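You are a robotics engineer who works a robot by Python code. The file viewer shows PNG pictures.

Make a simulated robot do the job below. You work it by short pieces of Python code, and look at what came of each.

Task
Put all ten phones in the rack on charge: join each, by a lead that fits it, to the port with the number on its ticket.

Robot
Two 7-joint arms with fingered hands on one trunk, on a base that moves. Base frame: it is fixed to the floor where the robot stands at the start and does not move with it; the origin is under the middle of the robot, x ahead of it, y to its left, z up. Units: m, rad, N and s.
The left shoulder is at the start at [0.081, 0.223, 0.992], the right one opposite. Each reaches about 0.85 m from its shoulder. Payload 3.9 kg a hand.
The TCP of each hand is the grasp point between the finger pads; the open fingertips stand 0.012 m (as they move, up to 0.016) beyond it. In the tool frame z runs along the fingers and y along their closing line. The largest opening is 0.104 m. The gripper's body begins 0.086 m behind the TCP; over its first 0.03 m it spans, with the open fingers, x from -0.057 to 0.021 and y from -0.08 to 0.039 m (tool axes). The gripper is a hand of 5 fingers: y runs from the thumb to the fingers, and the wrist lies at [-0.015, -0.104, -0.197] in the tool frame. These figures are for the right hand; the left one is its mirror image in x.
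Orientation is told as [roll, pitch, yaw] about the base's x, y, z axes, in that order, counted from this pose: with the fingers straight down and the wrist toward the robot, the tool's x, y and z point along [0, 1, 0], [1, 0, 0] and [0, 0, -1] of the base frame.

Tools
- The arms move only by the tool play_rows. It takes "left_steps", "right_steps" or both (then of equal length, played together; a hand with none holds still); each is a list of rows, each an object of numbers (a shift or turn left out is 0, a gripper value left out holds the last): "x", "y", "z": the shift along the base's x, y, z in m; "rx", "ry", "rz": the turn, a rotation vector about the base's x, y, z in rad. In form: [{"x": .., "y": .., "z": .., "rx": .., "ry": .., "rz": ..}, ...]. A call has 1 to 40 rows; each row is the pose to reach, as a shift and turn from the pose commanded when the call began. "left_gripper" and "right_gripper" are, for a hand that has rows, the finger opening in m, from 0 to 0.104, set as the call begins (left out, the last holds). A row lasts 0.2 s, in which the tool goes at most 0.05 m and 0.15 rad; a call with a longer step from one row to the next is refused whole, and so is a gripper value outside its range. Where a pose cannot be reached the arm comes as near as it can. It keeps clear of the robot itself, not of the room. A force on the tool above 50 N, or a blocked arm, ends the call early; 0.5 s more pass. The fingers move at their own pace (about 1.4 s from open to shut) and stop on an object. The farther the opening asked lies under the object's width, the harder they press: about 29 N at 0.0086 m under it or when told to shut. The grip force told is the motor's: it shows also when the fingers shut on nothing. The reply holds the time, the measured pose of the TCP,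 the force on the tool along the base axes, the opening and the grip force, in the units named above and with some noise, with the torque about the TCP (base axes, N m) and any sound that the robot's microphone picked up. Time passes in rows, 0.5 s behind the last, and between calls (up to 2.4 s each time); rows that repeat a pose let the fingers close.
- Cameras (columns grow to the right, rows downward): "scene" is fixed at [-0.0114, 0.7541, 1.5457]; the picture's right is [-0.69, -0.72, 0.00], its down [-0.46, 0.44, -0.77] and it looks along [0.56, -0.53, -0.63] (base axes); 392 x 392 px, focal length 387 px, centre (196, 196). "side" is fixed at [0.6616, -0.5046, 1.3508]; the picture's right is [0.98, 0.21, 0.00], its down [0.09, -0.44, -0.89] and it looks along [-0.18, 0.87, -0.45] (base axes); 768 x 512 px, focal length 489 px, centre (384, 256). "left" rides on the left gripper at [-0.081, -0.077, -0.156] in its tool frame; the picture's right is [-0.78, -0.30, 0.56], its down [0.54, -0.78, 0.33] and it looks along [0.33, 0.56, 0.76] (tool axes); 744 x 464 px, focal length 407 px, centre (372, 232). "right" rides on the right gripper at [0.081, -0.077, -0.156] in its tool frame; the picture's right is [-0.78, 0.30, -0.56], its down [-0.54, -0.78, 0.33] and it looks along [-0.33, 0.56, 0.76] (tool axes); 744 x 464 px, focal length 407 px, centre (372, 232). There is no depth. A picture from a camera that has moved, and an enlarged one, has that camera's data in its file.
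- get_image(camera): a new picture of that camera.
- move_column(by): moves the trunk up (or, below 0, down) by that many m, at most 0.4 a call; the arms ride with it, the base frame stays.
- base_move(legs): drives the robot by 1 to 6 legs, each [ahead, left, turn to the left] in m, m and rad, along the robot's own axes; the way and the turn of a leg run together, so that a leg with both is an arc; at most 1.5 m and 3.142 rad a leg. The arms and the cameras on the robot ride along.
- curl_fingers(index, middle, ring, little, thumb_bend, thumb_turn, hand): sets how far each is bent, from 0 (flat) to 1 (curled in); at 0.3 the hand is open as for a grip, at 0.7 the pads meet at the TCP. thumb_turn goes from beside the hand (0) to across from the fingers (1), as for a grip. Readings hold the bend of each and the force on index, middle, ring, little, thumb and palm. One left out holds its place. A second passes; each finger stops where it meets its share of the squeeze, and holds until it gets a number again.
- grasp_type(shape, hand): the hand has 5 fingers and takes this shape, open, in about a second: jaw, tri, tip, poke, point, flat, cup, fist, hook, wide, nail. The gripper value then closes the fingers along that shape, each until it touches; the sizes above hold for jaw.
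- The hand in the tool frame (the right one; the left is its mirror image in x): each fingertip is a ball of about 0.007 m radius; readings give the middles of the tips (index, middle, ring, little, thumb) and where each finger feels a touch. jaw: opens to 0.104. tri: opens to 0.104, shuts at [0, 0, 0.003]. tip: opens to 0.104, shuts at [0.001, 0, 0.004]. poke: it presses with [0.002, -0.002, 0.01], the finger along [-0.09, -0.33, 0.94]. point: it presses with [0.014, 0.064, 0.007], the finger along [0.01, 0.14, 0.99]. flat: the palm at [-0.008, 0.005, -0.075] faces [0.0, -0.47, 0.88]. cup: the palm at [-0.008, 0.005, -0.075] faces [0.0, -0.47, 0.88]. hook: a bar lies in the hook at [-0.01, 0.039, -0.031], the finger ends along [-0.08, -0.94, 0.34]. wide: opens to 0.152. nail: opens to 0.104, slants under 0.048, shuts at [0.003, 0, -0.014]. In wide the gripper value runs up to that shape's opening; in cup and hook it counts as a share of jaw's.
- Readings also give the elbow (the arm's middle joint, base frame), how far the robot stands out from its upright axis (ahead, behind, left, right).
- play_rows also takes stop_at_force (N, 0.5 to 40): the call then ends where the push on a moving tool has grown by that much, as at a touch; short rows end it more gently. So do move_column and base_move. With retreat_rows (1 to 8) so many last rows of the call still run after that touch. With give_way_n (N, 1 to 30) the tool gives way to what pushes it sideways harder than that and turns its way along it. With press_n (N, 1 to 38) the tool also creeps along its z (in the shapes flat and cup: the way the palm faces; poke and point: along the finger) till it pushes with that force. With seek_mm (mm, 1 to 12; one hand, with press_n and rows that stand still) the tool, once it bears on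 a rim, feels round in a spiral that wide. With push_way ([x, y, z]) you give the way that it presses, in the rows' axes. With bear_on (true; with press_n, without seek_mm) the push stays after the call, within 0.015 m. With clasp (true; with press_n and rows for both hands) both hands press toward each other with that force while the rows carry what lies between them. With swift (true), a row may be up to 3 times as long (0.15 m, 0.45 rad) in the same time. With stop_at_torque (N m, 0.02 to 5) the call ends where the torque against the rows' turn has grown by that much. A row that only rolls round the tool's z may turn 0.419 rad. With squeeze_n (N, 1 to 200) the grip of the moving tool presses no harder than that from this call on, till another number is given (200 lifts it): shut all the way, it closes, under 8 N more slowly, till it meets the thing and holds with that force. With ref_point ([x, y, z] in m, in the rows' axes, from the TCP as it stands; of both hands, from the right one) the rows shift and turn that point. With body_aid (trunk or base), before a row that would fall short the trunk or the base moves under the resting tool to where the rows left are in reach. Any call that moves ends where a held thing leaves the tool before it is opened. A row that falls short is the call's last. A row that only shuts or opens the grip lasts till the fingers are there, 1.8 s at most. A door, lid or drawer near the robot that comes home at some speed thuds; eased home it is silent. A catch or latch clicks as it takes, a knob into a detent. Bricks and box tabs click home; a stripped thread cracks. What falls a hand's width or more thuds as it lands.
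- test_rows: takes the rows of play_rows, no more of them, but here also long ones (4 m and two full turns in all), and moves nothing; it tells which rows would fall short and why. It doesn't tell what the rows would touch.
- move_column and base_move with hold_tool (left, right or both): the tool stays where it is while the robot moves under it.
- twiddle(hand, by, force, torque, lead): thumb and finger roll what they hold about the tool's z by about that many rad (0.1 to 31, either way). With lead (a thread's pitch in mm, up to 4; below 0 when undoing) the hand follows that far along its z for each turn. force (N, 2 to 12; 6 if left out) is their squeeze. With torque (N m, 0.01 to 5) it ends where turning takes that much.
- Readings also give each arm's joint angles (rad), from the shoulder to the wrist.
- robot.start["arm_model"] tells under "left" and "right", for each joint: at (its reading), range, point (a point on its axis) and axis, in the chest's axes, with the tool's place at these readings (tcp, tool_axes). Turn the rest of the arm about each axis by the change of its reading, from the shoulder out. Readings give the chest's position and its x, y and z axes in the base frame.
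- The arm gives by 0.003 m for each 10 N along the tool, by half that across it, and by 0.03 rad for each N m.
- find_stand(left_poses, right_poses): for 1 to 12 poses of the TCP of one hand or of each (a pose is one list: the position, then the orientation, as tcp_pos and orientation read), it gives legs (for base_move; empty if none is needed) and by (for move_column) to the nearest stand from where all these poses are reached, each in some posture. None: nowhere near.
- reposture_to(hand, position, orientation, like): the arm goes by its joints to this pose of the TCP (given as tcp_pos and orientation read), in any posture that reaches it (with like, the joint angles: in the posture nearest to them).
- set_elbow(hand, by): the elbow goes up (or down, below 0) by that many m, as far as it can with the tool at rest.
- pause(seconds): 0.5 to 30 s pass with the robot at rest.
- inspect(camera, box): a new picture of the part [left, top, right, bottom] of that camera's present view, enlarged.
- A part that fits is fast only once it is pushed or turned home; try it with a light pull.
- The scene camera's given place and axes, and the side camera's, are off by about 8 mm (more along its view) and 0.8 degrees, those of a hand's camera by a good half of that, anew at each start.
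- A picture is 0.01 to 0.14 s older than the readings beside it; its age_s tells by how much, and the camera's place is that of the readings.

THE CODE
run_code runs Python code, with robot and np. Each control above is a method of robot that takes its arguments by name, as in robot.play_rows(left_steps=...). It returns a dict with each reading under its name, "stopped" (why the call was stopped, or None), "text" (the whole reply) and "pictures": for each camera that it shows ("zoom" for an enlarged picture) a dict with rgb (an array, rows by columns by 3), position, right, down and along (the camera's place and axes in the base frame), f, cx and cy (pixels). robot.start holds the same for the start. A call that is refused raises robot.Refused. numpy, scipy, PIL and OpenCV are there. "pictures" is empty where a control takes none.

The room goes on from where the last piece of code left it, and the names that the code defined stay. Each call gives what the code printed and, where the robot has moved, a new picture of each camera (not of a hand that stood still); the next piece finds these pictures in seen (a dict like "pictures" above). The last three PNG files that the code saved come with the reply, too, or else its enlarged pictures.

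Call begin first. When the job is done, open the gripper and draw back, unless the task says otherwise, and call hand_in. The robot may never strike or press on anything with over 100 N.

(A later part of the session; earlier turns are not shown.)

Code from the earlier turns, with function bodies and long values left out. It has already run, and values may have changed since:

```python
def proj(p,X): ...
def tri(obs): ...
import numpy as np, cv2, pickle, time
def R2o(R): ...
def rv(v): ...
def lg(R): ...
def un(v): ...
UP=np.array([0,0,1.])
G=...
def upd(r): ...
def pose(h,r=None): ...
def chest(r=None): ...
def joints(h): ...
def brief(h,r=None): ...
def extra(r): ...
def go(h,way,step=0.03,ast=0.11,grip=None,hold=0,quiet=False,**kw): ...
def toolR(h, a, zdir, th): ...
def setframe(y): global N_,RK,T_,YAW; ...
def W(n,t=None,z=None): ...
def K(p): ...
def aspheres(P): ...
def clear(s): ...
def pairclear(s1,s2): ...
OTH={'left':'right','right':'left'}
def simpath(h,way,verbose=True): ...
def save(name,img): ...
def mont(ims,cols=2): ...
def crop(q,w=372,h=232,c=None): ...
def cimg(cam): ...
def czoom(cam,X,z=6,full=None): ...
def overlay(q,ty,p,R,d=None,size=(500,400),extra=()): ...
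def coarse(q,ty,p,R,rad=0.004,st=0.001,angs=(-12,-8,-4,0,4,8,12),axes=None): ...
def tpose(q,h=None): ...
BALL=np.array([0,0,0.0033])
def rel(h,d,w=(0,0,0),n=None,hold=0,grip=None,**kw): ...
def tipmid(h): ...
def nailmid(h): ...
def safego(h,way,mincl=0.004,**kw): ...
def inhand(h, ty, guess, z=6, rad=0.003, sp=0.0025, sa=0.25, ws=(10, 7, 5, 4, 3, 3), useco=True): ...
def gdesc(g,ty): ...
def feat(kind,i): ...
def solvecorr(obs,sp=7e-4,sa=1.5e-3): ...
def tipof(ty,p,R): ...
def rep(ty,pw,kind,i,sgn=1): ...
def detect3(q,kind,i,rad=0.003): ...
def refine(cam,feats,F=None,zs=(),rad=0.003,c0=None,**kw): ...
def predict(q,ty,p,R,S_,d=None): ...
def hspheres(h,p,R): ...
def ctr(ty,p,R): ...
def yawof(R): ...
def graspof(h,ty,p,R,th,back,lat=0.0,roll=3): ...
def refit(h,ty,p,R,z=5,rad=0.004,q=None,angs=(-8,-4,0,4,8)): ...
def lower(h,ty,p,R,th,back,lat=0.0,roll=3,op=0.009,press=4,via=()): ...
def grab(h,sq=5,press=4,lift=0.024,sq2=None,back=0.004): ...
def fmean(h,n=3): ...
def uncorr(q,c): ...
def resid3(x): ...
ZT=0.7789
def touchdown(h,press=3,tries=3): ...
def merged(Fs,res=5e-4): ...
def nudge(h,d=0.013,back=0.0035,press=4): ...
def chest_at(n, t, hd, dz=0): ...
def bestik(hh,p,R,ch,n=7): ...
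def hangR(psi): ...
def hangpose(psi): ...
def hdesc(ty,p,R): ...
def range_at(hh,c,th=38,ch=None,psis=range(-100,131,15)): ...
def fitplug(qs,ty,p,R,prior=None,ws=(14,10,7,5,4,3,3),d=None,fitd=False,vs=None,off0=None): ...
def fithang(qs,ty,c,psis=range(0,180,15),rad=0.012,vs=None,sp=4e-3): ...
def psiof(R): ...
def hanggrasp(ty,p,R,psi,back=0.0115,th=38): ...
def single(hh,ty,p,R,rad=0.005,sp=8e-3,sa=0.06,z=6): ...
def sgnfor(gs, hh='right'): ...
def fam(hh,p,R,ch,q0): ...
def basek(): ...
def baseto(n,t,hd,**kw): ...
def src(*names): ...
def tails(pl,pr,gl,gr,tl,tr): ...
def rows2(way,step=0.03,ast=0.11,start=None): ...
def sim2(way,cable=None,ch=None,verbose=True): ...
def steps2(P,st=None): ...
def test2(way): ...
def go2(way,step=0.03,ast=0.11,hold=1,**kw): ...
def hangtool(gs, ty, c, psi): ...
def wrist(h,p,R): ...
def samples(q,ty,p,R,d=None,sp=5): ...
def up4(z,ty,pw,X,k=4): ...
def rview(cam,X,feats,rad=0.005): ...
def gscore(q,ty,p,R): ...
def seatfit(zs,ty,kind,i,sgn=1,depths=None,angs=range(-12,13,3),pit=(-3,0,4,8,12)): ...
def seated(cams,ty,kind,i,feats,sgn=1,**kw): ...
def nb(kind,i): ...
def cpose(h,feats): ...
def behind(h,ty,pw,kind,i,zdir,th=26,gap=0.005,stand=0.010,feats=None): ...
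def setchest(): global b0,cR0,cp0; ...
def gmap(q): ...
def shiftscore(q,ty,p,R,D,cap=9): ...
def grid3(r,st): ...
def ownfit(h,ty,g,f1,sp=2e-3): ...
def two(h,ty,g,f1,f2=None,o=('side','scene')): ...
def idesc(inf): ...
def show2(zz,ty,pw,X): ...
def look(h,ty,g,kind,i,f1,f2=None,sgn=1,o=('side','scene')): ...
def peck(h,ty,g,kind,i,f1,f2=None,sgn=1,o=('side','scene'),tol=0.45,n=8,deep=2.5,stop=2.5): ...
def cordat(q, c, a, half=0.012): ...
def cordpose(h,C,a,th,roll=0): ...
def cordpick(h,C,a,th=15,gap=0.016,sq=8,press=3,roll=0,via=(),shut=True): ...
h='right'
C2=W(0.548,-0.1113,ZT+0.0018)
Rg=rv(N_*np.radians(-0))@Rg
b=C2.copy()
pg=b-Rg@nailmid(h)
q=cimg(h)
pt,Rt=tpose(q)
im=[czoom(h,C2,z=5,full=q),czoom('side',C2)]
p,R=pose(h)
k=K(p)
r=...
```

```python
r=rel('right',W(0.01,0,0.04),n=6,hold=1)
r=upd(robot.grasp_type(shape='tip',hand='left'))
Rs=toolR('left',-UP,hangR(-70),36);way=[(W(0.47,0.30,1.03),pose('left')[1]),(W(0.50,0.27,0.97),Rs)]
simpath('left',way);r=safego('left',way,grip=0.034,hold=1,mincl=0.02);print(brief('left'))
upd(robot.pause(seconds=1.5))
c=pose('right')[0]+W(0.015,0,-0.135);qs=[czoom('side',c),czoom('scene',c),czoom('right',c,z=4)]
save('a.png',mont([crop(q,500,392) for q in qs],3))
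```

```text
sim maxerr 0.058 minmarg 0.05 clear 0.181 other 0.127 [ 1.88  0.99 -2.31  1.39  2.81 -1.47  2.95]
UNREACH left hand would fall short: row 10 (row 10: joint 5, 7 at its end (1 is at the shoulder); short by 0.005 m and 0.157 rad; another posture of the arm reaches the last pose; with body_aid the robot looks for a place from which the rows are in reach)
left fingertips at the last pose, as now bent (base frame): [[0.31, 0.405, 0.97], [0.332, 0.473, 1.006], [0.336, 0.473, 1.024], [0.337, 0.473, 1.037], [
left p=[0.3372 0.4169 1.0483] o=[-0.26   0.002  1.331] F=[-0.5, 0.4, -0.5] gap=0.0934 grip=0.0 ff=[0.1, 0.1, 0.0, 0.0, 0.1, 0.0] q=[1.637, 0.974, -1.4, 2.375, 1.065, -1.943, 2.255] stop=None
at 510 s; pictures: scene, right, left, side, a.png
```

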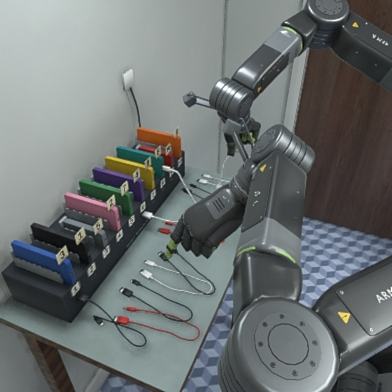

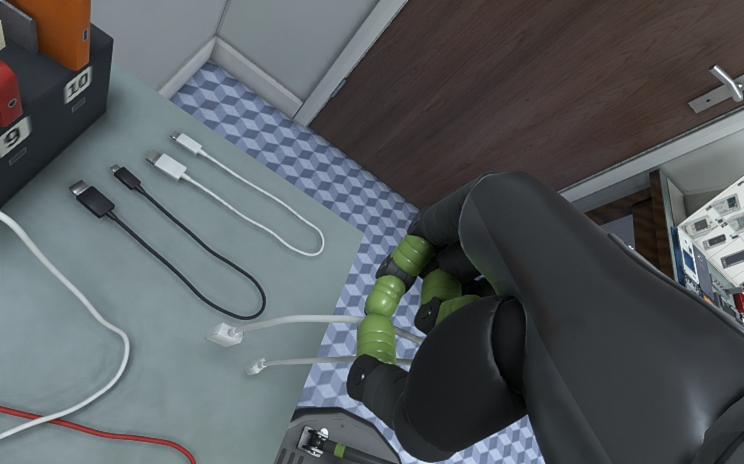

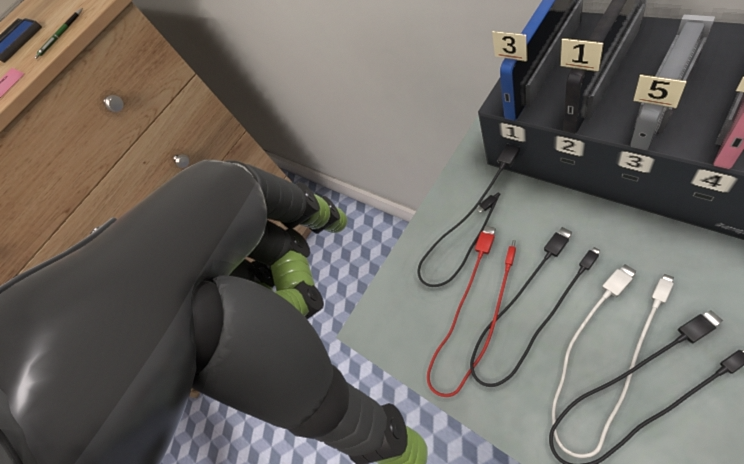

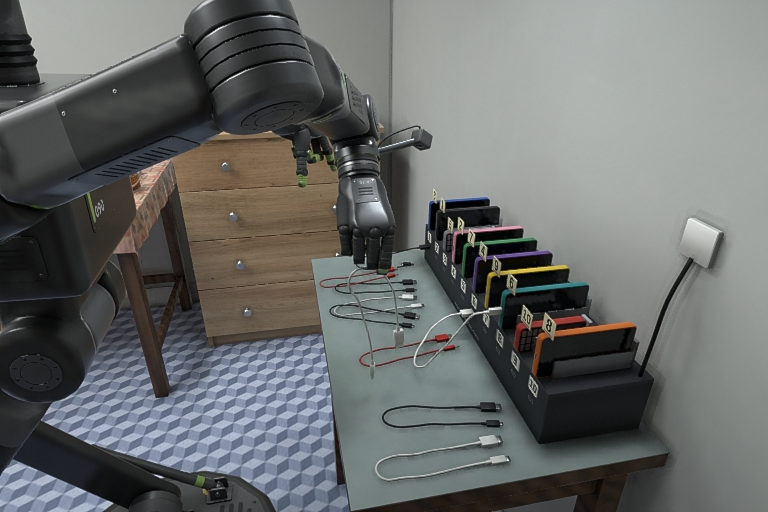

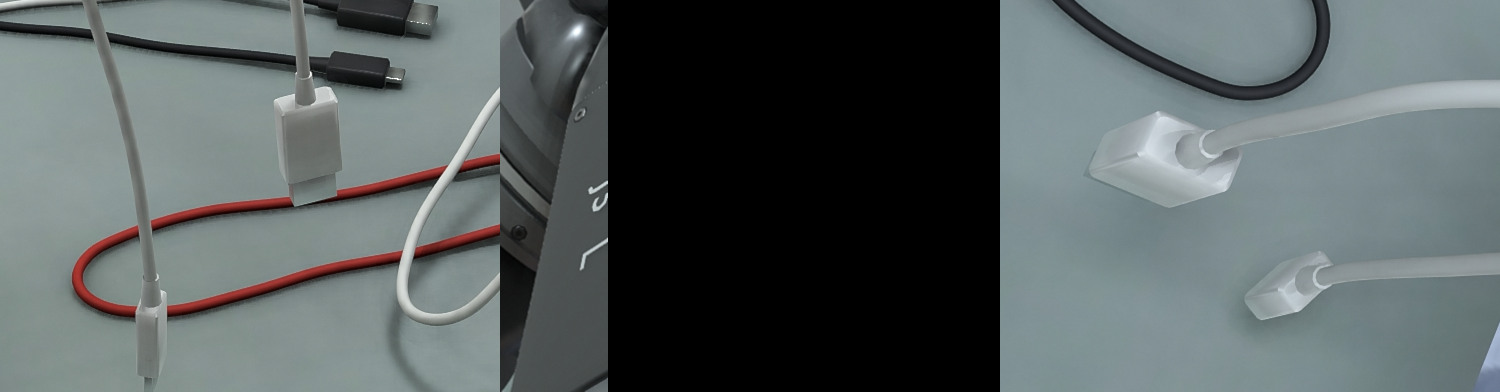

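```python
def repost(h,p,R,like):
    r=upd(robot.reposture_to(hand=h,position=[float(x) for x in p],orientation=[float(x) for x in R2o(R)],like=[float(x) for x in like]));print(brief(h),extra(r));return r
m,q,P=fam('left',W(0.47,0.30,1.06),Rs,chest(),np.array([1.2,0.6,-1.5,1.3,-0.75,0.85,0.5]));print(m,q)
repost('left',W(0.47,0.30,1.06),Rs,q)
rel('left',[0,0,0],n=1,hold=5,grip=0.036)
def clickc(obs):return tri(obs)[0]
qs=[czoom('side',c),czoom('scene',c),czoom('right',c,z=4)]
c0=tri([(qs[0],308+134,135+60),(qs[2],(1165-1000)+122,160+36)])[0];print(K(c0))
pA,RA,inf=fithang(qs,'A',c0,rad=0.008);print(hdesc('A',pA,RA),inf['inl'],inf['off'].round(1).tolist())
show2(inf['qs'],'A',(pA,RA),pA)
```

```text
0.27128779824394766 [ 1.3367  1.21   -1.2088  1.5035 -0.5791  1.7358  0.445 ]
left p=[0.3123 0.4615 1.0594] o=[ 0.942  0.001 -2.388] F=[-0.8, 0.3, 0.3] gap=0.0989 grip=0.1 ff=[0.1, 0.0, 0.0, 0.0, 0.0, 0.0] q=[1.346, 1.21, -1.218, 1.51, -0.578, 1.73, 0.449] stop=None []
[ 0.5604 -0.1069  0.8869]
centre [ 0.5595 -0.1069  0.8869] axis [ 0.08  0.01 -1.  ] psi 6 0.9283387622149837 [[-0.3, -0.2], [0.1, -0.1], [-4.5, -3.4]]
at 518 s; pictures: scene, left, side, a.png
```

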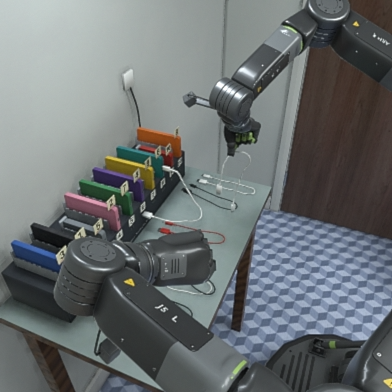

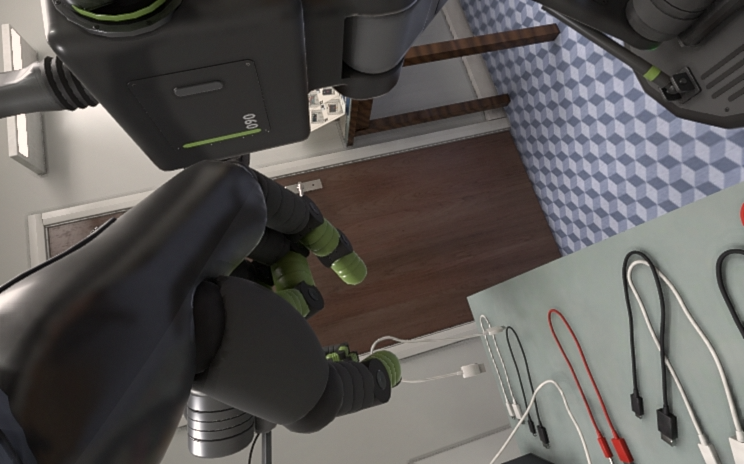

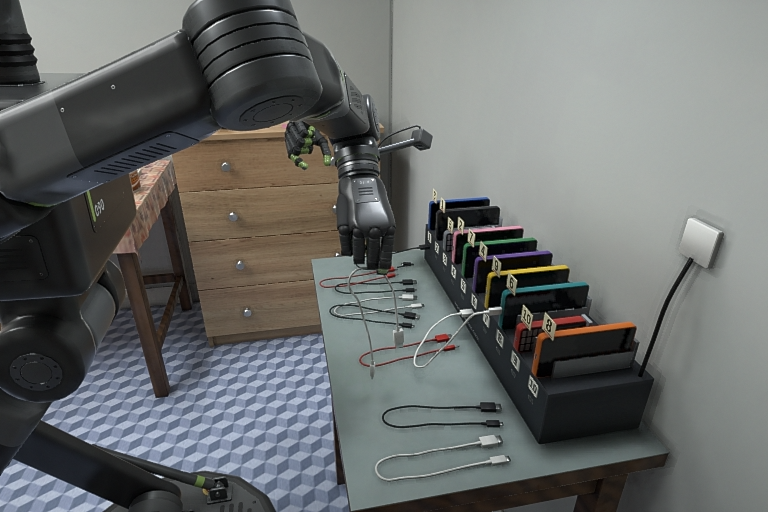

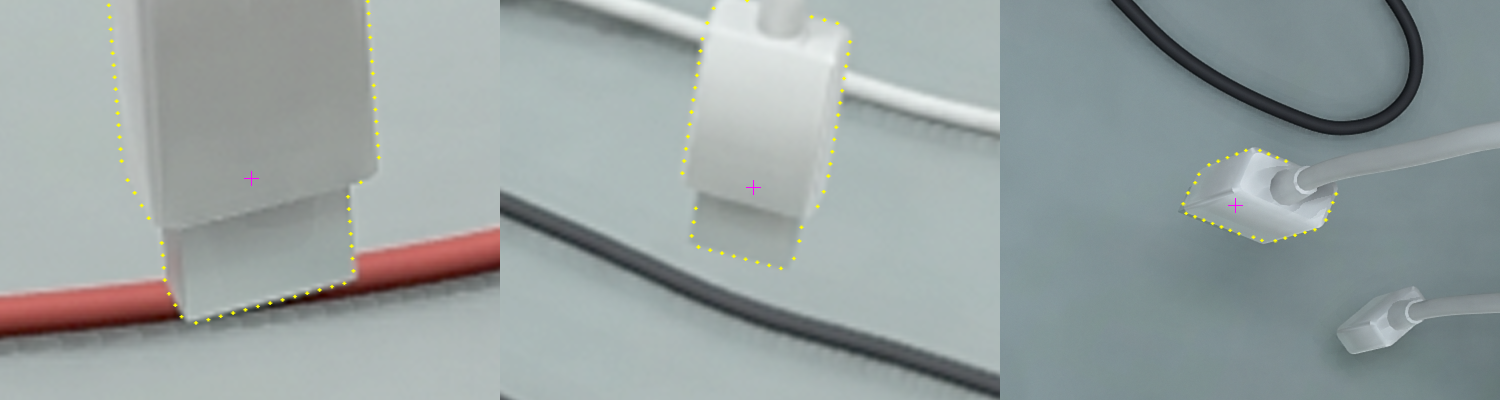

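```python
lib14='''
def airgrasp(h,ty,p,R,psi,back=None,th=36):
    # pinch across the width of a big plug, or on the flat faces of a small one; psi picks the side
    back=back if back is not None else {'A':0.014,'C':0.012,'M':0.0115,'B':0.0125}[ty]
    u=hangR(psi)
    if ty=='B':z=u
    else:
        z=R[:,2] if ty=='A' else R[:,1];z=z*np.sign(z@u)
    Rg=toolR(h,R[:,0],z,th);return p-R[:,0]*back-Rg@(BALL+[0,-0.0003,0]),Rg,un(z*[1,1,0])
def psis_of(ty,R):
    if ty=='B':return list(range(-80,81,20))
    z=K(R[:,2] if ty=='A' else R[:,1]);a=np.degrees(np.arctan2(z[1],z[0]));a=(a+90)%180-90;return [a]+([a-180*np.sign(a)] if abs(a)>60 else [])
def presentplan(ho,ty,pw,cs,turns,like=None,top=5):
    ta=OTH[ho];ph,Rh=pose(ho);c=ctr(ty,*pw);out=[];ch=chest()
    for cc in cs:
        for a in turns:
            Rz=rv(UP*np.radians(a));Hp=(cc+Rz@(ph-c),Rz@Rh);P2=(cc+Rz@(pw[0]-c),Rz@pw[1]);mh,qh,Ph=fam(ho,*Hp,ch,joints(ho))
            if mh<0.08:continue
            sh=np.vstack([hspheres(ho,*Hp),aspheres(Ph)])
            for psi in psis_of(ty,P2[1]):
                pg,Rg,u=airgrasp(ta,ty,*P2,psi);mt,qt,Pt=fam(ta,pg,Rg,ch,joints(ta) if like is None else like);m2=fam(ta,pg-u*0.09,Rg,ch,qt)[0]
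                st=np.vstack([hspheres(ta,pg,Rg),aspheres(Pt)]);pc=pairclear(sh,st);cl=min(clear(st).min(),clear(sh).min())
                out.append((min(mh,0.45)+min(mt,m2,0.45)+8*min(pc,0.05)+8*min(cl,0.05)-abs(a)*0.001,Hp,psi,P2,'c %s turn %d psi %.0f marg %.2f %.2f %.2f pair %.3f clear %.3f'%(np.round(K(cc),2),a,psi,mh,mt,m2,pc,cl)))
    out.sort(key=lambda o:-o[0])
    for o in out[:top]:print(o[4])
    return out
'''
open('lib14.py','w').write(lib14);exec(lib14)
pl=presentplan('right','A',(pA,RA),[W(n,t,0.885) for n in (0.53,0.57) for t in (-0.03,0.05,0.12)],(20,45,70,95),top=8)
```

```text
c [ 0.57 -0.03  0.88] turn 45 psi -39 marg 0.41 0.87 0.56 pair 0.033 clear 0.105
c [0.57 0.05 0.88] turn 45 psi -39 marg 0.39 0.82 0.55 pair 0.033 clear 0.105
c [ 0.53 -0.03  0.88] turn 45 psi -39 marg 0.39 0.71 0.42 pair 0.033 clear 0.105
c [0.53 0.05 0.88] turn 45 psi -39 marg 0.39 0.66 0.41 pair 0.033 clear 0.105
c [ 0.53 -0.03  0.88] turn 20 psi -64 marg 0.29 0.90 0.81 pair 0.033 clear 0.105
c [ 0.57 -0.03  0.88] turn 20 psi -64 marg 0.28 0.83 0.92 pair 0.033 clear 0.105
c [0.53 0.05 0.88] turn 20 psi -64 marg 0.24 0.92 0.83 pair 0.033 clear 0.105
c [0.57 0.05 0.88] turn 20 psi -64 marg 0.23 0.85 0.80 pair 0.033 clear 0.105
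at 518 s; pictures: none, as the robot has not moved
```

```python
lib14b='''
def refithang(ty,pw,cams,rad=0.008,dpsi=(-20,0,20)):
    c=ctr(ty,*pw);qs=[czoom(cam,c,z=5 if cam in OTH else 6) for cam in cams];ps=psiof(pw[1])
    p,R,inf=fithang(qs,ty,c,psis=[ps+d for d in dpsi],rad=rad);print(hdesc(ty,p,R),'inl %.2f score %.1f'%(inf['inl'],inf['score']),inf['off'].round(1).tolist())
    G.hq=inf['qs'];return (p,R),inf
def airnear(h,ty,pw,psi,d,n=None,**kw):
    # refit with the hand's own camera and go to d before the grasp
    p,R,inf,zq,q=single(h,ty,*pw);dd=np.linalg.norm(p-pw[0]);print(' ',hdesc(ty,p,R),'inl %.2f score %.1f moved %.1f'%(inf['inl'],inf['score'],dd*1000))
    G.im=[overlay(zq,ty,p,R,size=(500,400))]
    if inf['inl']<0.55 or dd>0.012:return None
    pg,Rg,u=airgrasp(h,ty,p,R,psi,**kw);pt,Rt=tpose(q);G.airerr=Rt.T@(pg-pt)
    if d is not None:rel(h,pg-u*d-pt,lg(Rg@Rt.T),n=n or max(3,int(np.linalg.norm(pg-u*d-pt)/0.006)),hold=1)
    return p,R
'''
open('lib14.py','a').write(lib14b);exec(lib14b)
pl=presentplan('right','A',(pA,RA),[W(0.555,0.04,0.885)],(45,));_,Hp,psi,pw,_=pl[0]
r=safego('right',[Hp],step=0.01,ast=0.04,hold=2);upd(robot.pause(seconds=1.5));print(brief('right'))
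pw,inf=refithang('A',pw,['side','right'])
pg,Rg,u=airgrasp('left','A',*pw,psi)
r=safego('left',[(pg-u*0.12+UP*0.02,Rg),(pg-u*0.045,Rg)],hold=1,grip=0.034);print(brief('left'))
o=airnear('left','A',pw,psi,None);save('a.png',mont(G.im+[overlay(q,'A',*pw,size=(500,400)) for q in G.hq],3));print(G.airerr)
```

```text
c [0.56 0.04 0.88] turn 45 psi -39 marg 0.39 0.76 0.50 pair 0.033 clear 0.105
right p=[0.4838 0.2241 1.0029] o=[ 0.006 -0.002 -0.379] F=[-0.25, -0.19, -0.27] gap=0.0 grip=5.5 ff=[0.0, 0.0, 0.0, 0.0, 0.0, 0.0] q=[2.018, 0.044, -1.986, 1.665, -1.658, 1.597, -0.81] stop=None
centre [0.5537 0.0381 0.883 ] axis [ 0.04  0.05 -1.  ] psi 51 inl 0.92 score 11.8 [[-0.6, -0.1], [-2.6, -13.8]]
left p=[0.4491 0.2668 0.8897] o=[ 0.94   0.064 -1.852] F=[0.0, -0.3, 0.0] gap=0.0313 grip=0.0 ff=[0.0, 0.0, 0.0, 0.1, 0.1, 0.1] q=[1.161, 0.883, -1.529, 1.885, -1.189, 0.489, 1.045] stop=None
  centre [0.5538 0.0411 0.8819] axis [ 0.03  0.08 -1.  ] psi 49 inl 0.89 score 11.1 moved 3.5
[ 0.0249 -0.0004  0.0355]
at 527 s; pictures: scene, right, left, side, a.png
```

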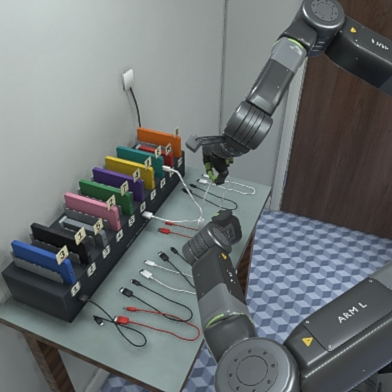

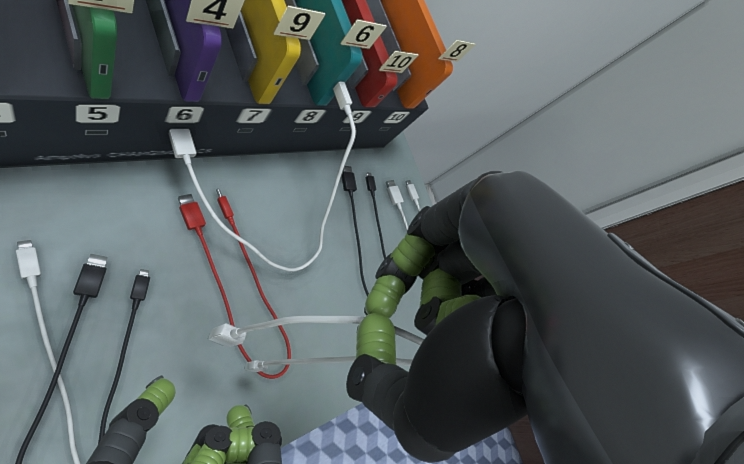

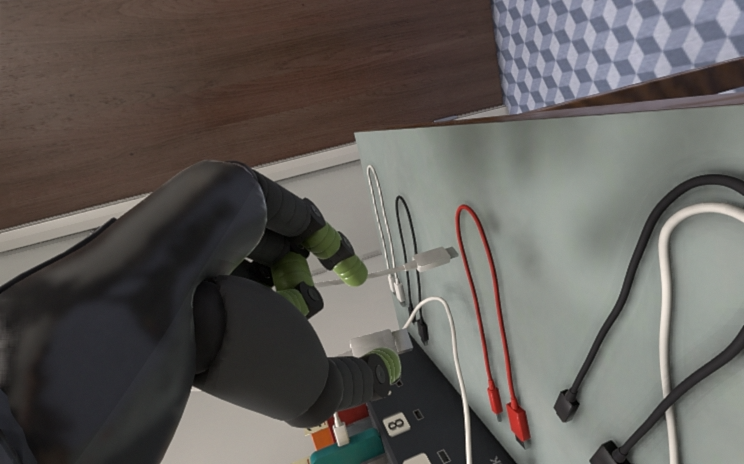

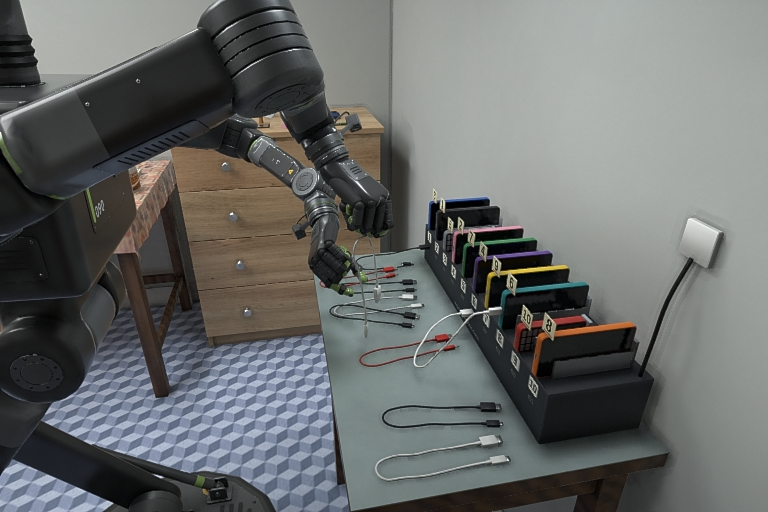

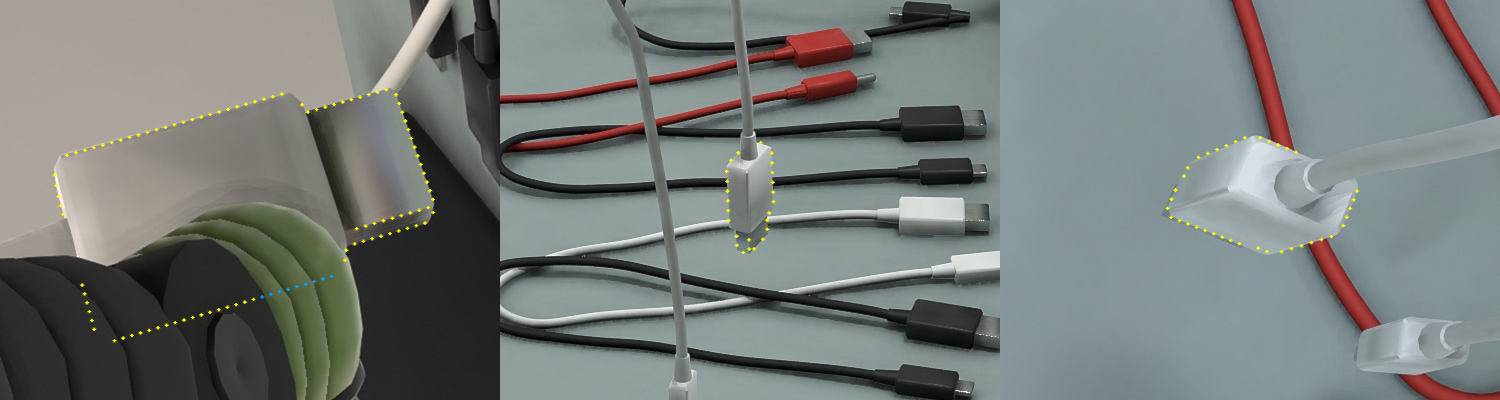

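```python
pw=airnear('left','A',o,psi,0.012);pw=airnear('left','A',pw,psi,0.0);pw=airnear('left','A',pw,psi,None);print(np.round(G.airerr*1000,1),G.r['left_fingertips'][::4])
save('a.png',mont(G.im+[overlay(czoom(cam,ctr('A',*pw)),'A',*pw,size=(500,400)) for cam in('side','right')],3))
```

```text
centre [0.5538 0.0412 0.8819] axis [ 0.03  0.08 -1.  ] psi 49 inl 0.88 score 11.1 moved 0.1
  centre [0.5533 0.0371 0.8815] axis [ 0.03  0.09 -1.  ] psi 48 inl 0.77 score 13.4 moved 4.0
  centre [0.5545 0.0371 0.8809] axis [ 0.04  0.09 -1.  ] psi 49 inl 0.78 score 11.3 moved 1.4
[-0.9  1.3  0.1] [[-0.0007, 0.0244, 0.0037], [-0.0001, -0.0253, 0.0028]]
at 529 s; pictures: scene, left, side, a.png
```

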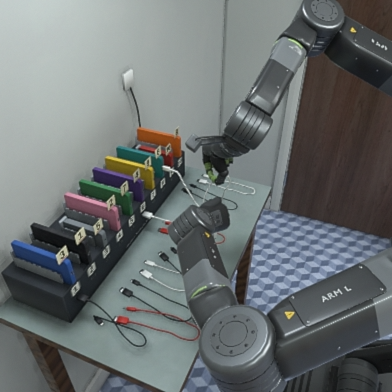

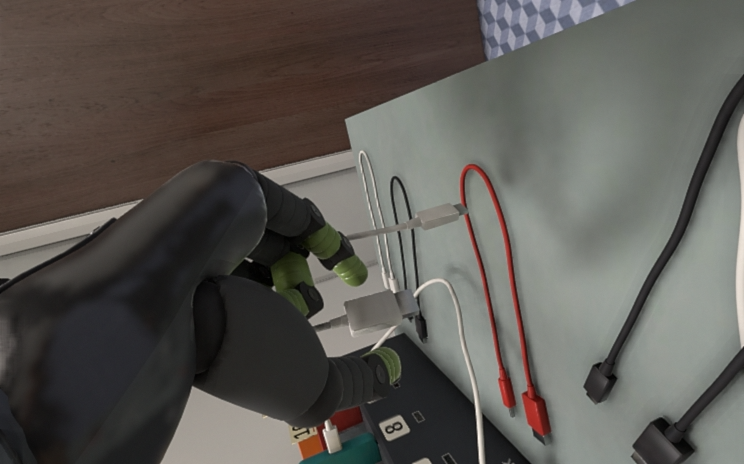

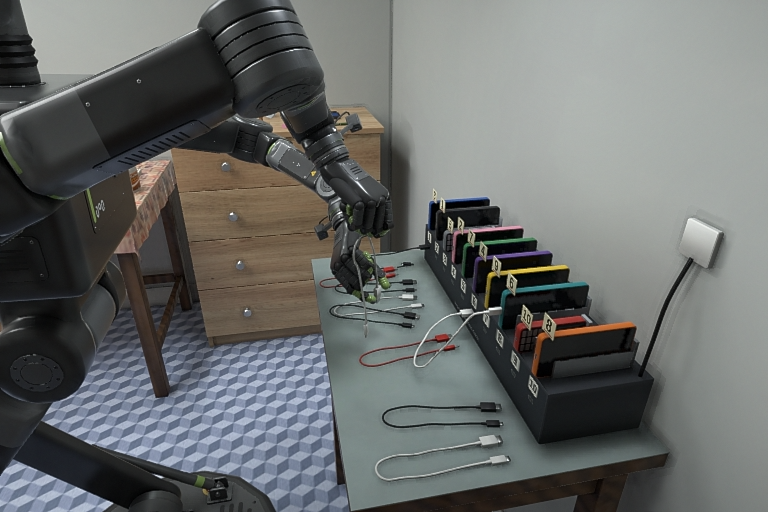

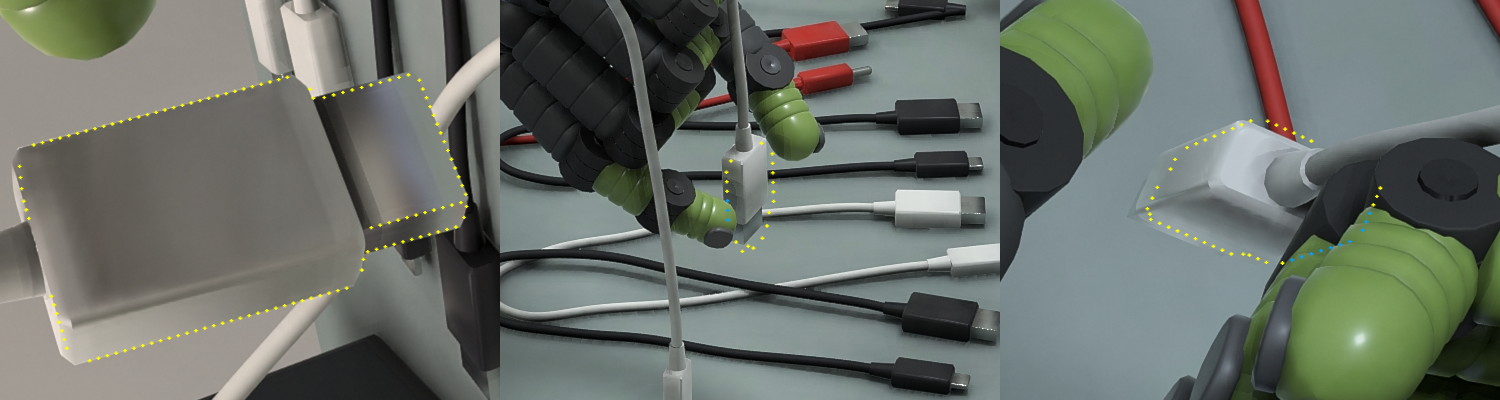

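```python
lib14c='''
def airshut(h,ty,pw,sq=12):
    pt,Rt=tpose(cimg(h));g=(Rt.T@(pw[0]-pt),Rt.T@pw[1])
    r=rel(h,[0,0,0],n=1,hold=8,grip=0.0,squeeze_n=sq);print('gap',r[h+'_finger_gap'],r[h+'_finger forces'],r[h+'_fingertips'][::4],r.get(h+'_touch'))
    if r[h+'_finger forces'][0]<1:return None
    g=(g[0]+[0,tipmid(h)[1]-ctr(ty,*g)[1],0],g[1]);g,zq,pw,inf=inhand(h,ty,g);print(gdesc(g,ty),'inl %.2f'%inf['inl']);G.im=[overlay(zq,ty,*pw,size=(500,400))];return g
'''
open('lib14.py','a').write(lib14c);exec(lib14c)
gA=airshut('left','A',pw);save('a.png',mont(G.im+[crop(czoom(cam,ctr('A',*pw)),500,400) for cam in('side','right')],3))
```

```text
gap 0.0052 [0.5, 0.0, 0.0, 0.0, 0.4, 0.0] [[-0.0023, 0.0047, 0.0026], [-0.0005, -0.0065, 0.0024]] [[-0.0014, 0.0137, -0.021], None, None, None, [-0.0035, -0.0082, -0.0169]]
at 532 s; pictures: scene, left, side, a.png
```

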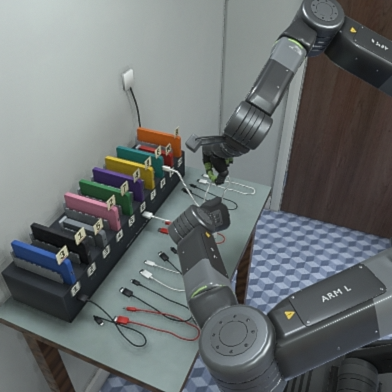

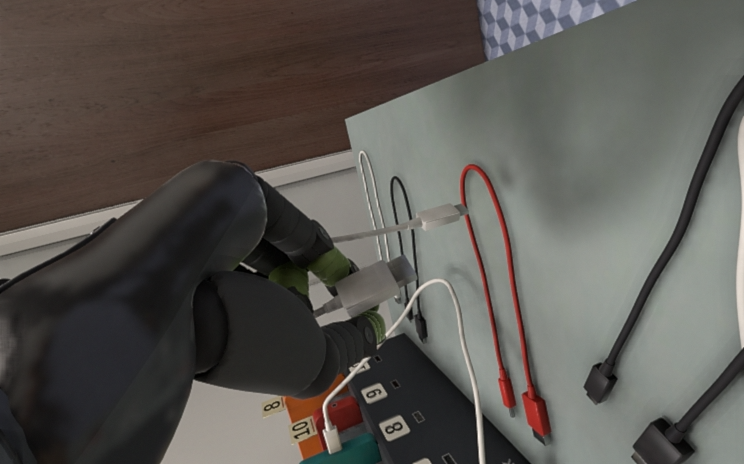

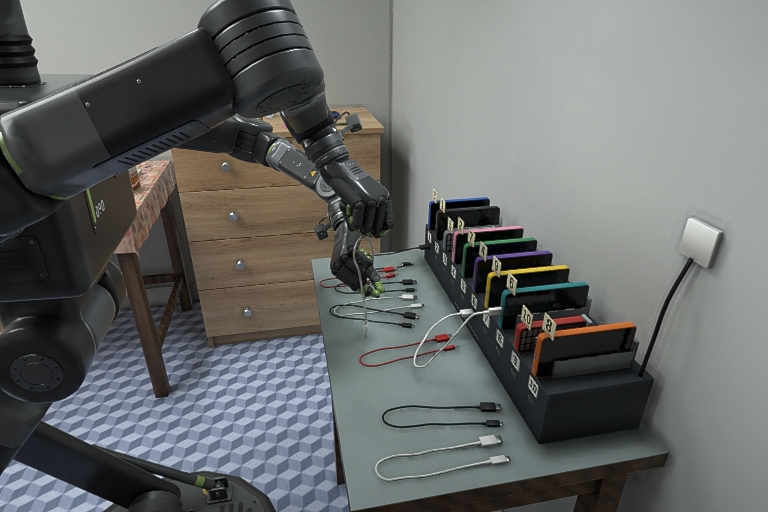

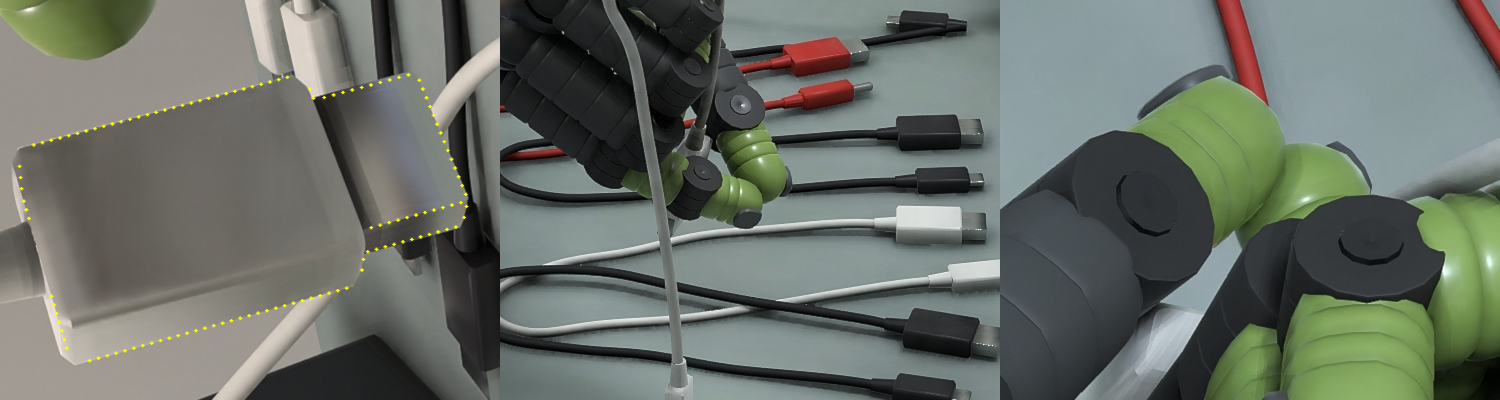

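```python
r=rel('left',[0,0,0],n=1,hold=8,grip=0.034);upd(robot.pause(seconds=2.0));print(G.r['left_fingertips'][::4],G.r['left_finger forces'])
p,R,inf,zq,q=single('left','A',*pw);print(hdesc('A',p,R),inf['inl']);pt,Rt=tpose(q);print('own',gdesc((Rt.T@(p-pt),Rt.T@R),'A'))
zs=czoom('side',ctr('A',p,R));zr=czoom('right',ctr('A',p,R),z=5)
o=fitplug([zq,zs],'A',p,R,None,ws=(8,6,4,3,3),vs=[0.002,0.0003]);print(hdesc('A',*o[:2]),o[2]['inl'],o[2]['off'])
ims=[]
for z in (zq,zs,zr):
    im=z['rgb'].copy()
    for f in np.array(G.r['left_fingertips'])[::4]:
        X=pt+Rt@f;u,v=proj(z,X);cv2.circle(im,(int(u),int(v)),int(0.007*z['f']/((X-z['position'])@z['along'])),(255,0,255),1)
    ims.append(overlay(dict(z,rgb=im),'A',p,R,size=(744,464)) if z['cam']!='side' else cv2.resize(overlay(dict(z,rgb=im),'A',p,R,size=(372,232)),(744,464)))
save('a.png',mont(ims))
```

```text
[[0.0003, 0.0239, 0.0039], [0.0006, -0.0255, 0.0038]] [0.1, 0.1, 0.0, 0.0, 0.1, 0.0]
centre [0.5544 0.037  0.8807] axis [ 0.04  0.08 -1.  ] psi 49 0.7853658536585366
own c(tool) [-2.6  0.9  4.6] axis [-0.805 -0.006  0.594] y [-0.005 -1.    -0.016]
centre [0.553  0.037  0.8805] axis [ 0.04  0.08 -1.  ] psi 49 0.832 [[ 1.6459 16.6766]
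 [-0.1096 -0.0211]]
at 537 s; pictures: scene, left, side, a.png
```

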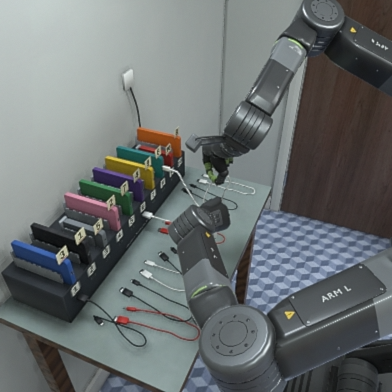

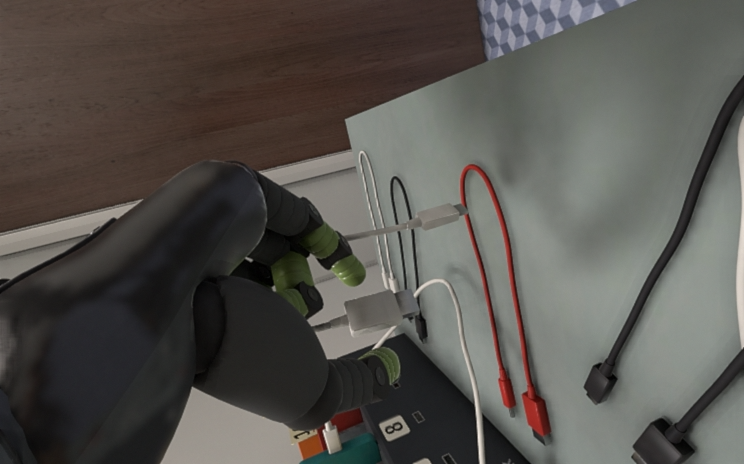

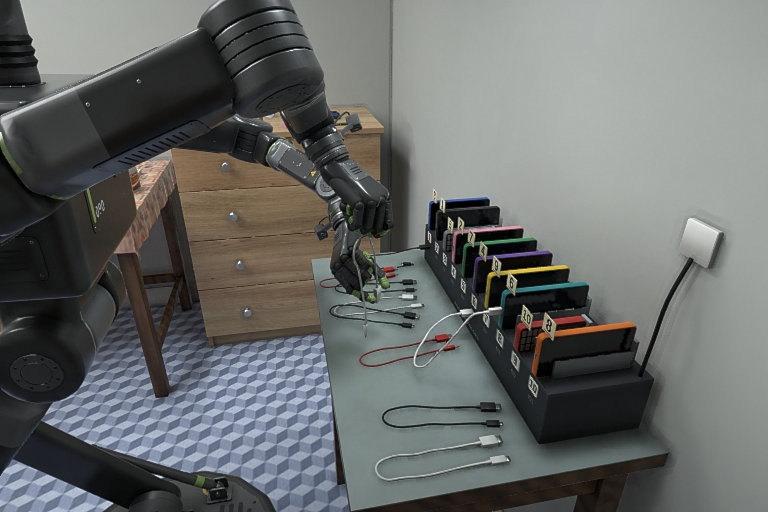

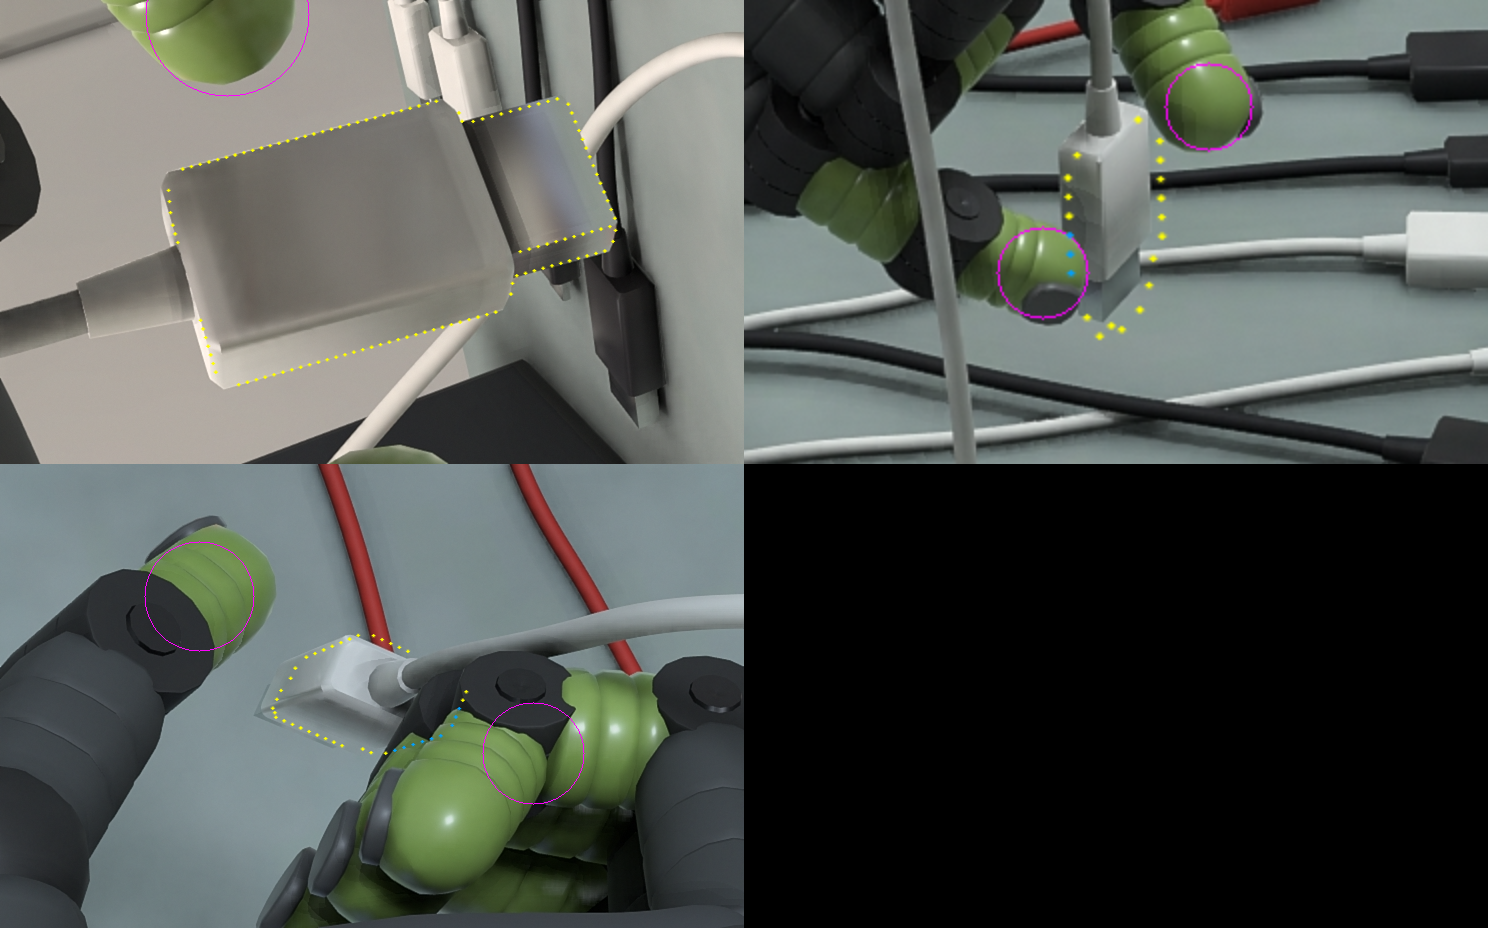

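```python
lib15='''
def airfit(h,ty,pw,cams=('side',),rad=0.005,verbose=False):
    p,R=pw;q=cimg(h);zq=czoom(h,ctr(ty,p,R)+R[:,0]*0.003,full=q,z=6 if ty!='A' else 5);zs=[czoom(c,ctr(ty,p,R)) for c in cams]
    s,p1,R1=coarse(zq,ty,p,R,rad,axes=[R,rv(zq['along']*0.07)@R,rv(-zq['along']*0.07)@R])[0]
    a=fitplug([zq],ty,p1,R1,lambda a,b:np.r_[(a-p1)/5e-3,lg(b@R.T)/0.06],ws=(8,6,4,3,3));res=[]
    tip=tipof(ty,*a[:2]);c=ctr(ty,*a[:2])
    for anchor in (tip,c):
      d=un(anchor-zq['position'])
      for x in ((-0.006,-0.003,0,0.003,0.006) if anchor is tip else (-0.004,0.004)):
        p2=a[0]+d*x;R2=a[1]
        o=fitplug([zq],ty,p2,R2,lambda a,b:np.r_[(a-p2)/3e-3,lg(b@R.T)/0.06],ws=(4,3,3))
        if any(np.linalg.norm(o[0]-r[1][0])<0.0005 for r in res):continue
        s2=0
        for z in zs:
            g=np.arange(-0.002,0.00201,0.0002);D=np.array([z['right']*u+z['down']*v for u in g for v in g])
            sc=shiftscore(z,ty,o[0],o[1],D)*np.exp(-0.5*(np.linalg.norm(D,axis=1)/0.004)**2);s2+=sc.max()/len(zs);o[2]['D']=D[sc.argmax()]
        res.append((o[2]['score']/1.5*(0.5+0.5*o[2]['inl'])+s2,o,s2))
    res.sort(key=lambda r:-r[0]);pt,Rt=tpose(q)
    if verbose:
        for s,o,s2 in res:print('   %.2f own %.1f inl %.2f side %.1f'%(s,o[2]['score'],o[2]['inl'],s2),np.round(K(ctr(ty,*o[:2])),4),np.round(K(o[2].get('D',np.zeros(3)))*1000,1))
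    p,R,inf=res[0][1];G.im=[overlay(zq,ty,p,R,size=(500,400))]+[cv2.resize(overlay(z,ty,p,R,size=(250,200)),(500,400),interpolation=cv2.INTER_CUBIC) for z in zs]
    return p,R,inf,zq,q
'''
open('lib15.py','w').write(lib15);exec(lib15)
t0=time.time();p,R,inf,zq,q=airfit('left','A',(p,R),verbose=True);print(time.time()-t0);pt,Rt=tpose(q);print('own',gdesc((Rt.T@(p-pt),Rt.T@R),'A'));save('a.png',mont(G.im))
```

```text
11.84 own 11.7 inl 0.61 side 5.6 [0.553  0.04   0.8818] [0.4 0.1 0.4]
   11.65 own 12.1 inl 0.77 side 4.5 [0.5541 0.0375 0.8808] [-1.   1.1  1.8]
   11.36 own 11.8 inl 0.80 side 4.3 [0.5543 0.0371 0.8807] [-1.4  1.2  1.8]
   9.50 own 10.7 inl 0.84 side 2.9 [0.5547 0.0362 0.8802] [-1.9  0.9  1.1]
6.7502076625823975
own c(tool) [-3.7 -0.5  1.6] axis [-0.815 -0.004  0.58 ] y [-0.009 -1.    -0.02 ]
at 537 s; pictures: a.png
```

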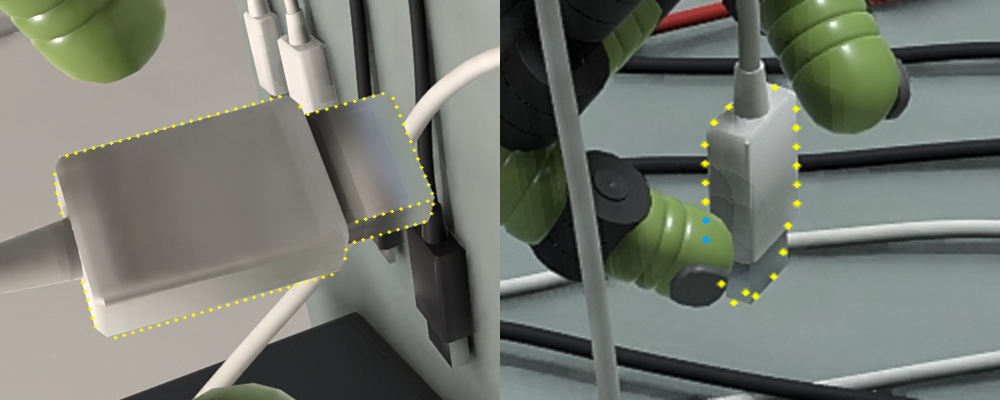

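```python
s=open('lib15.py').read().replace("o[2]['score']/1.5*(0.5+0.5*o[2]['inl'])+s2","o[2]['score']/2*(0.7+0.3*o[2]['inl'])+1.3*s2")
s+='''
def airnear(h,ty,pw,psi,d,n=None,cams=('side',),**kw):
    p,R,inf,zq,q=airfit(h,ty,pw,cams);dd=np.linalg.norm(p-pw[0])
    pg,Rg,u=airgrasp(h,ty,p,R,psi,**kw);pt,Rt=tpose(q);e=pg-pt;G.airerr=np.array([e@u,e@Rg[:,1],e@R[:,0]])*1000
    print(' ',hdesc(ty,p,R),'inl %.2f score %.1f moved %.1f'%(inf['inl'],inf['score'],dd*1000),'D',np.round(K(inf.get('D',np.zeros(3)))*1000,1),'to go (in,y,down)',np.round(G.airerr,1),'turn %.1f'%np.degrees(np.linalg.norm(lg(Rg@Rt.T))))
    if inf['inl']<0.45 or dd>0.014:return None
    if d is not None:rel(h,pg-u*d-pt,lg(Rg@Rt.T),n=n or max(3,int(np.linalg.norm(pg-u*d-pt)/0.006)),hold=1)
    return p,R
def airshut(h,ty,pw,sq=12):
    pt,Rt=tpose(cimg(h));g=(Rt.T@(pw[0]-pt),Rt.T@pw[1])
    r=rel(h,[0,0,0],n=1,hold=9,grip=0.0,squeeze_n=5);print('gap',r[h+'_finger_gap'],r[h+'_finger forces'][::4],r.get(h+'_touch'))
    r=rel(h,[0,0,0],n=1,hold=3,squeeze_n=sq);print('gap',r[h+'_finger_gap'],r[h+'_finger forces'],r[h+'_fingertips'][::4],r.get(h+'_touch'))
    if r[h+'_finger forces'][0]<1:return None
    g=(g[0]+[0,tipmid(h)[1]-ctr(ty,*g)[1],0],g[1]);g,zq,pw,inf=inhand(h,ty,g);print(gdesc(g,ty),'inl %.2f'%inf['inl']);G.im=[overlay(zq,ty,*pw,size=(500,400))];return g
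'''
open('lib15.py','w').write(s);exec(s)
pw=airnear('left','A',(p,R),psi,0.0003);pw=airnear('left','A',pw,psi,None)
if abs(G.airerr[0])>1.0:pw=airnear('left','A',pw,psi,0.0003);pw=airnear('left','A',pw,psi,None)
im=G.im
gA=airshut('left','A',pw);save('a.png',mont(im+G.im,3))
```

```text
centre [0.5528 0.0405 0.8819] axis [ 0.02  0.09 -1.  ] psi 49 inl 0.79 score 11.0 moved 0.5 D [ 0.6 -0.1  0. ] to go (in,y,down) [-3.9 -0.5 -0.1] turn 1.4
  centre [0.5535 0.0408 0.8819] axis [ 0.02  0.1  -0.99] psi 50 inl 0.62 score 12.2 moved 0.8 D [-0.  -0.1 -0.2] to go (in,y,down) [1.1 0.6 0.4] turn 0.5
  centre [0.5533 0.0413 0.882 ] axis [ 0.02  0.09 -1.  ] psi 50 inl 0.81 score 11.8 moved 0.5 D [ 0.3 -0.3 -0.5] to go (in,y,down) [0.5 0.3 0.4] turn 0.4
  centre [0.5539 0.0379 0.882 ] axis [ 0.03  0.09 -1.  ] psi 49 inl 0.79 score 13.7 moved 3.4 D [-0.7  0.5  0.7] to go (in,y,down) [ 3.3 -0.3  1.1] turn 1.0
gap 0.0122 [4.4, 4.4] [[-0.0002, 0.0095, 0.0035], None, None, None, [-0.0003, -0.0079, 0.0029]]
gap 0.0125 [10.9, 0.0, 0.1, 0.0, 10.9, 0.1] [[-0.0013, 0.013, 0.0037], [0.0004, -0.0118, 0.0019]] [[-0.0018, 0.0093, 0.0046], None, None, None, [-0.0012, -0.0067, 0.003]]
c(tool) [-1.1  2.8  7.9] axis [-0.8   -0.027  0.599] y [ 0.027 -1.    -0.009] inl 0.72
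at 543 s; pictures: scene, left, side, a.png
```

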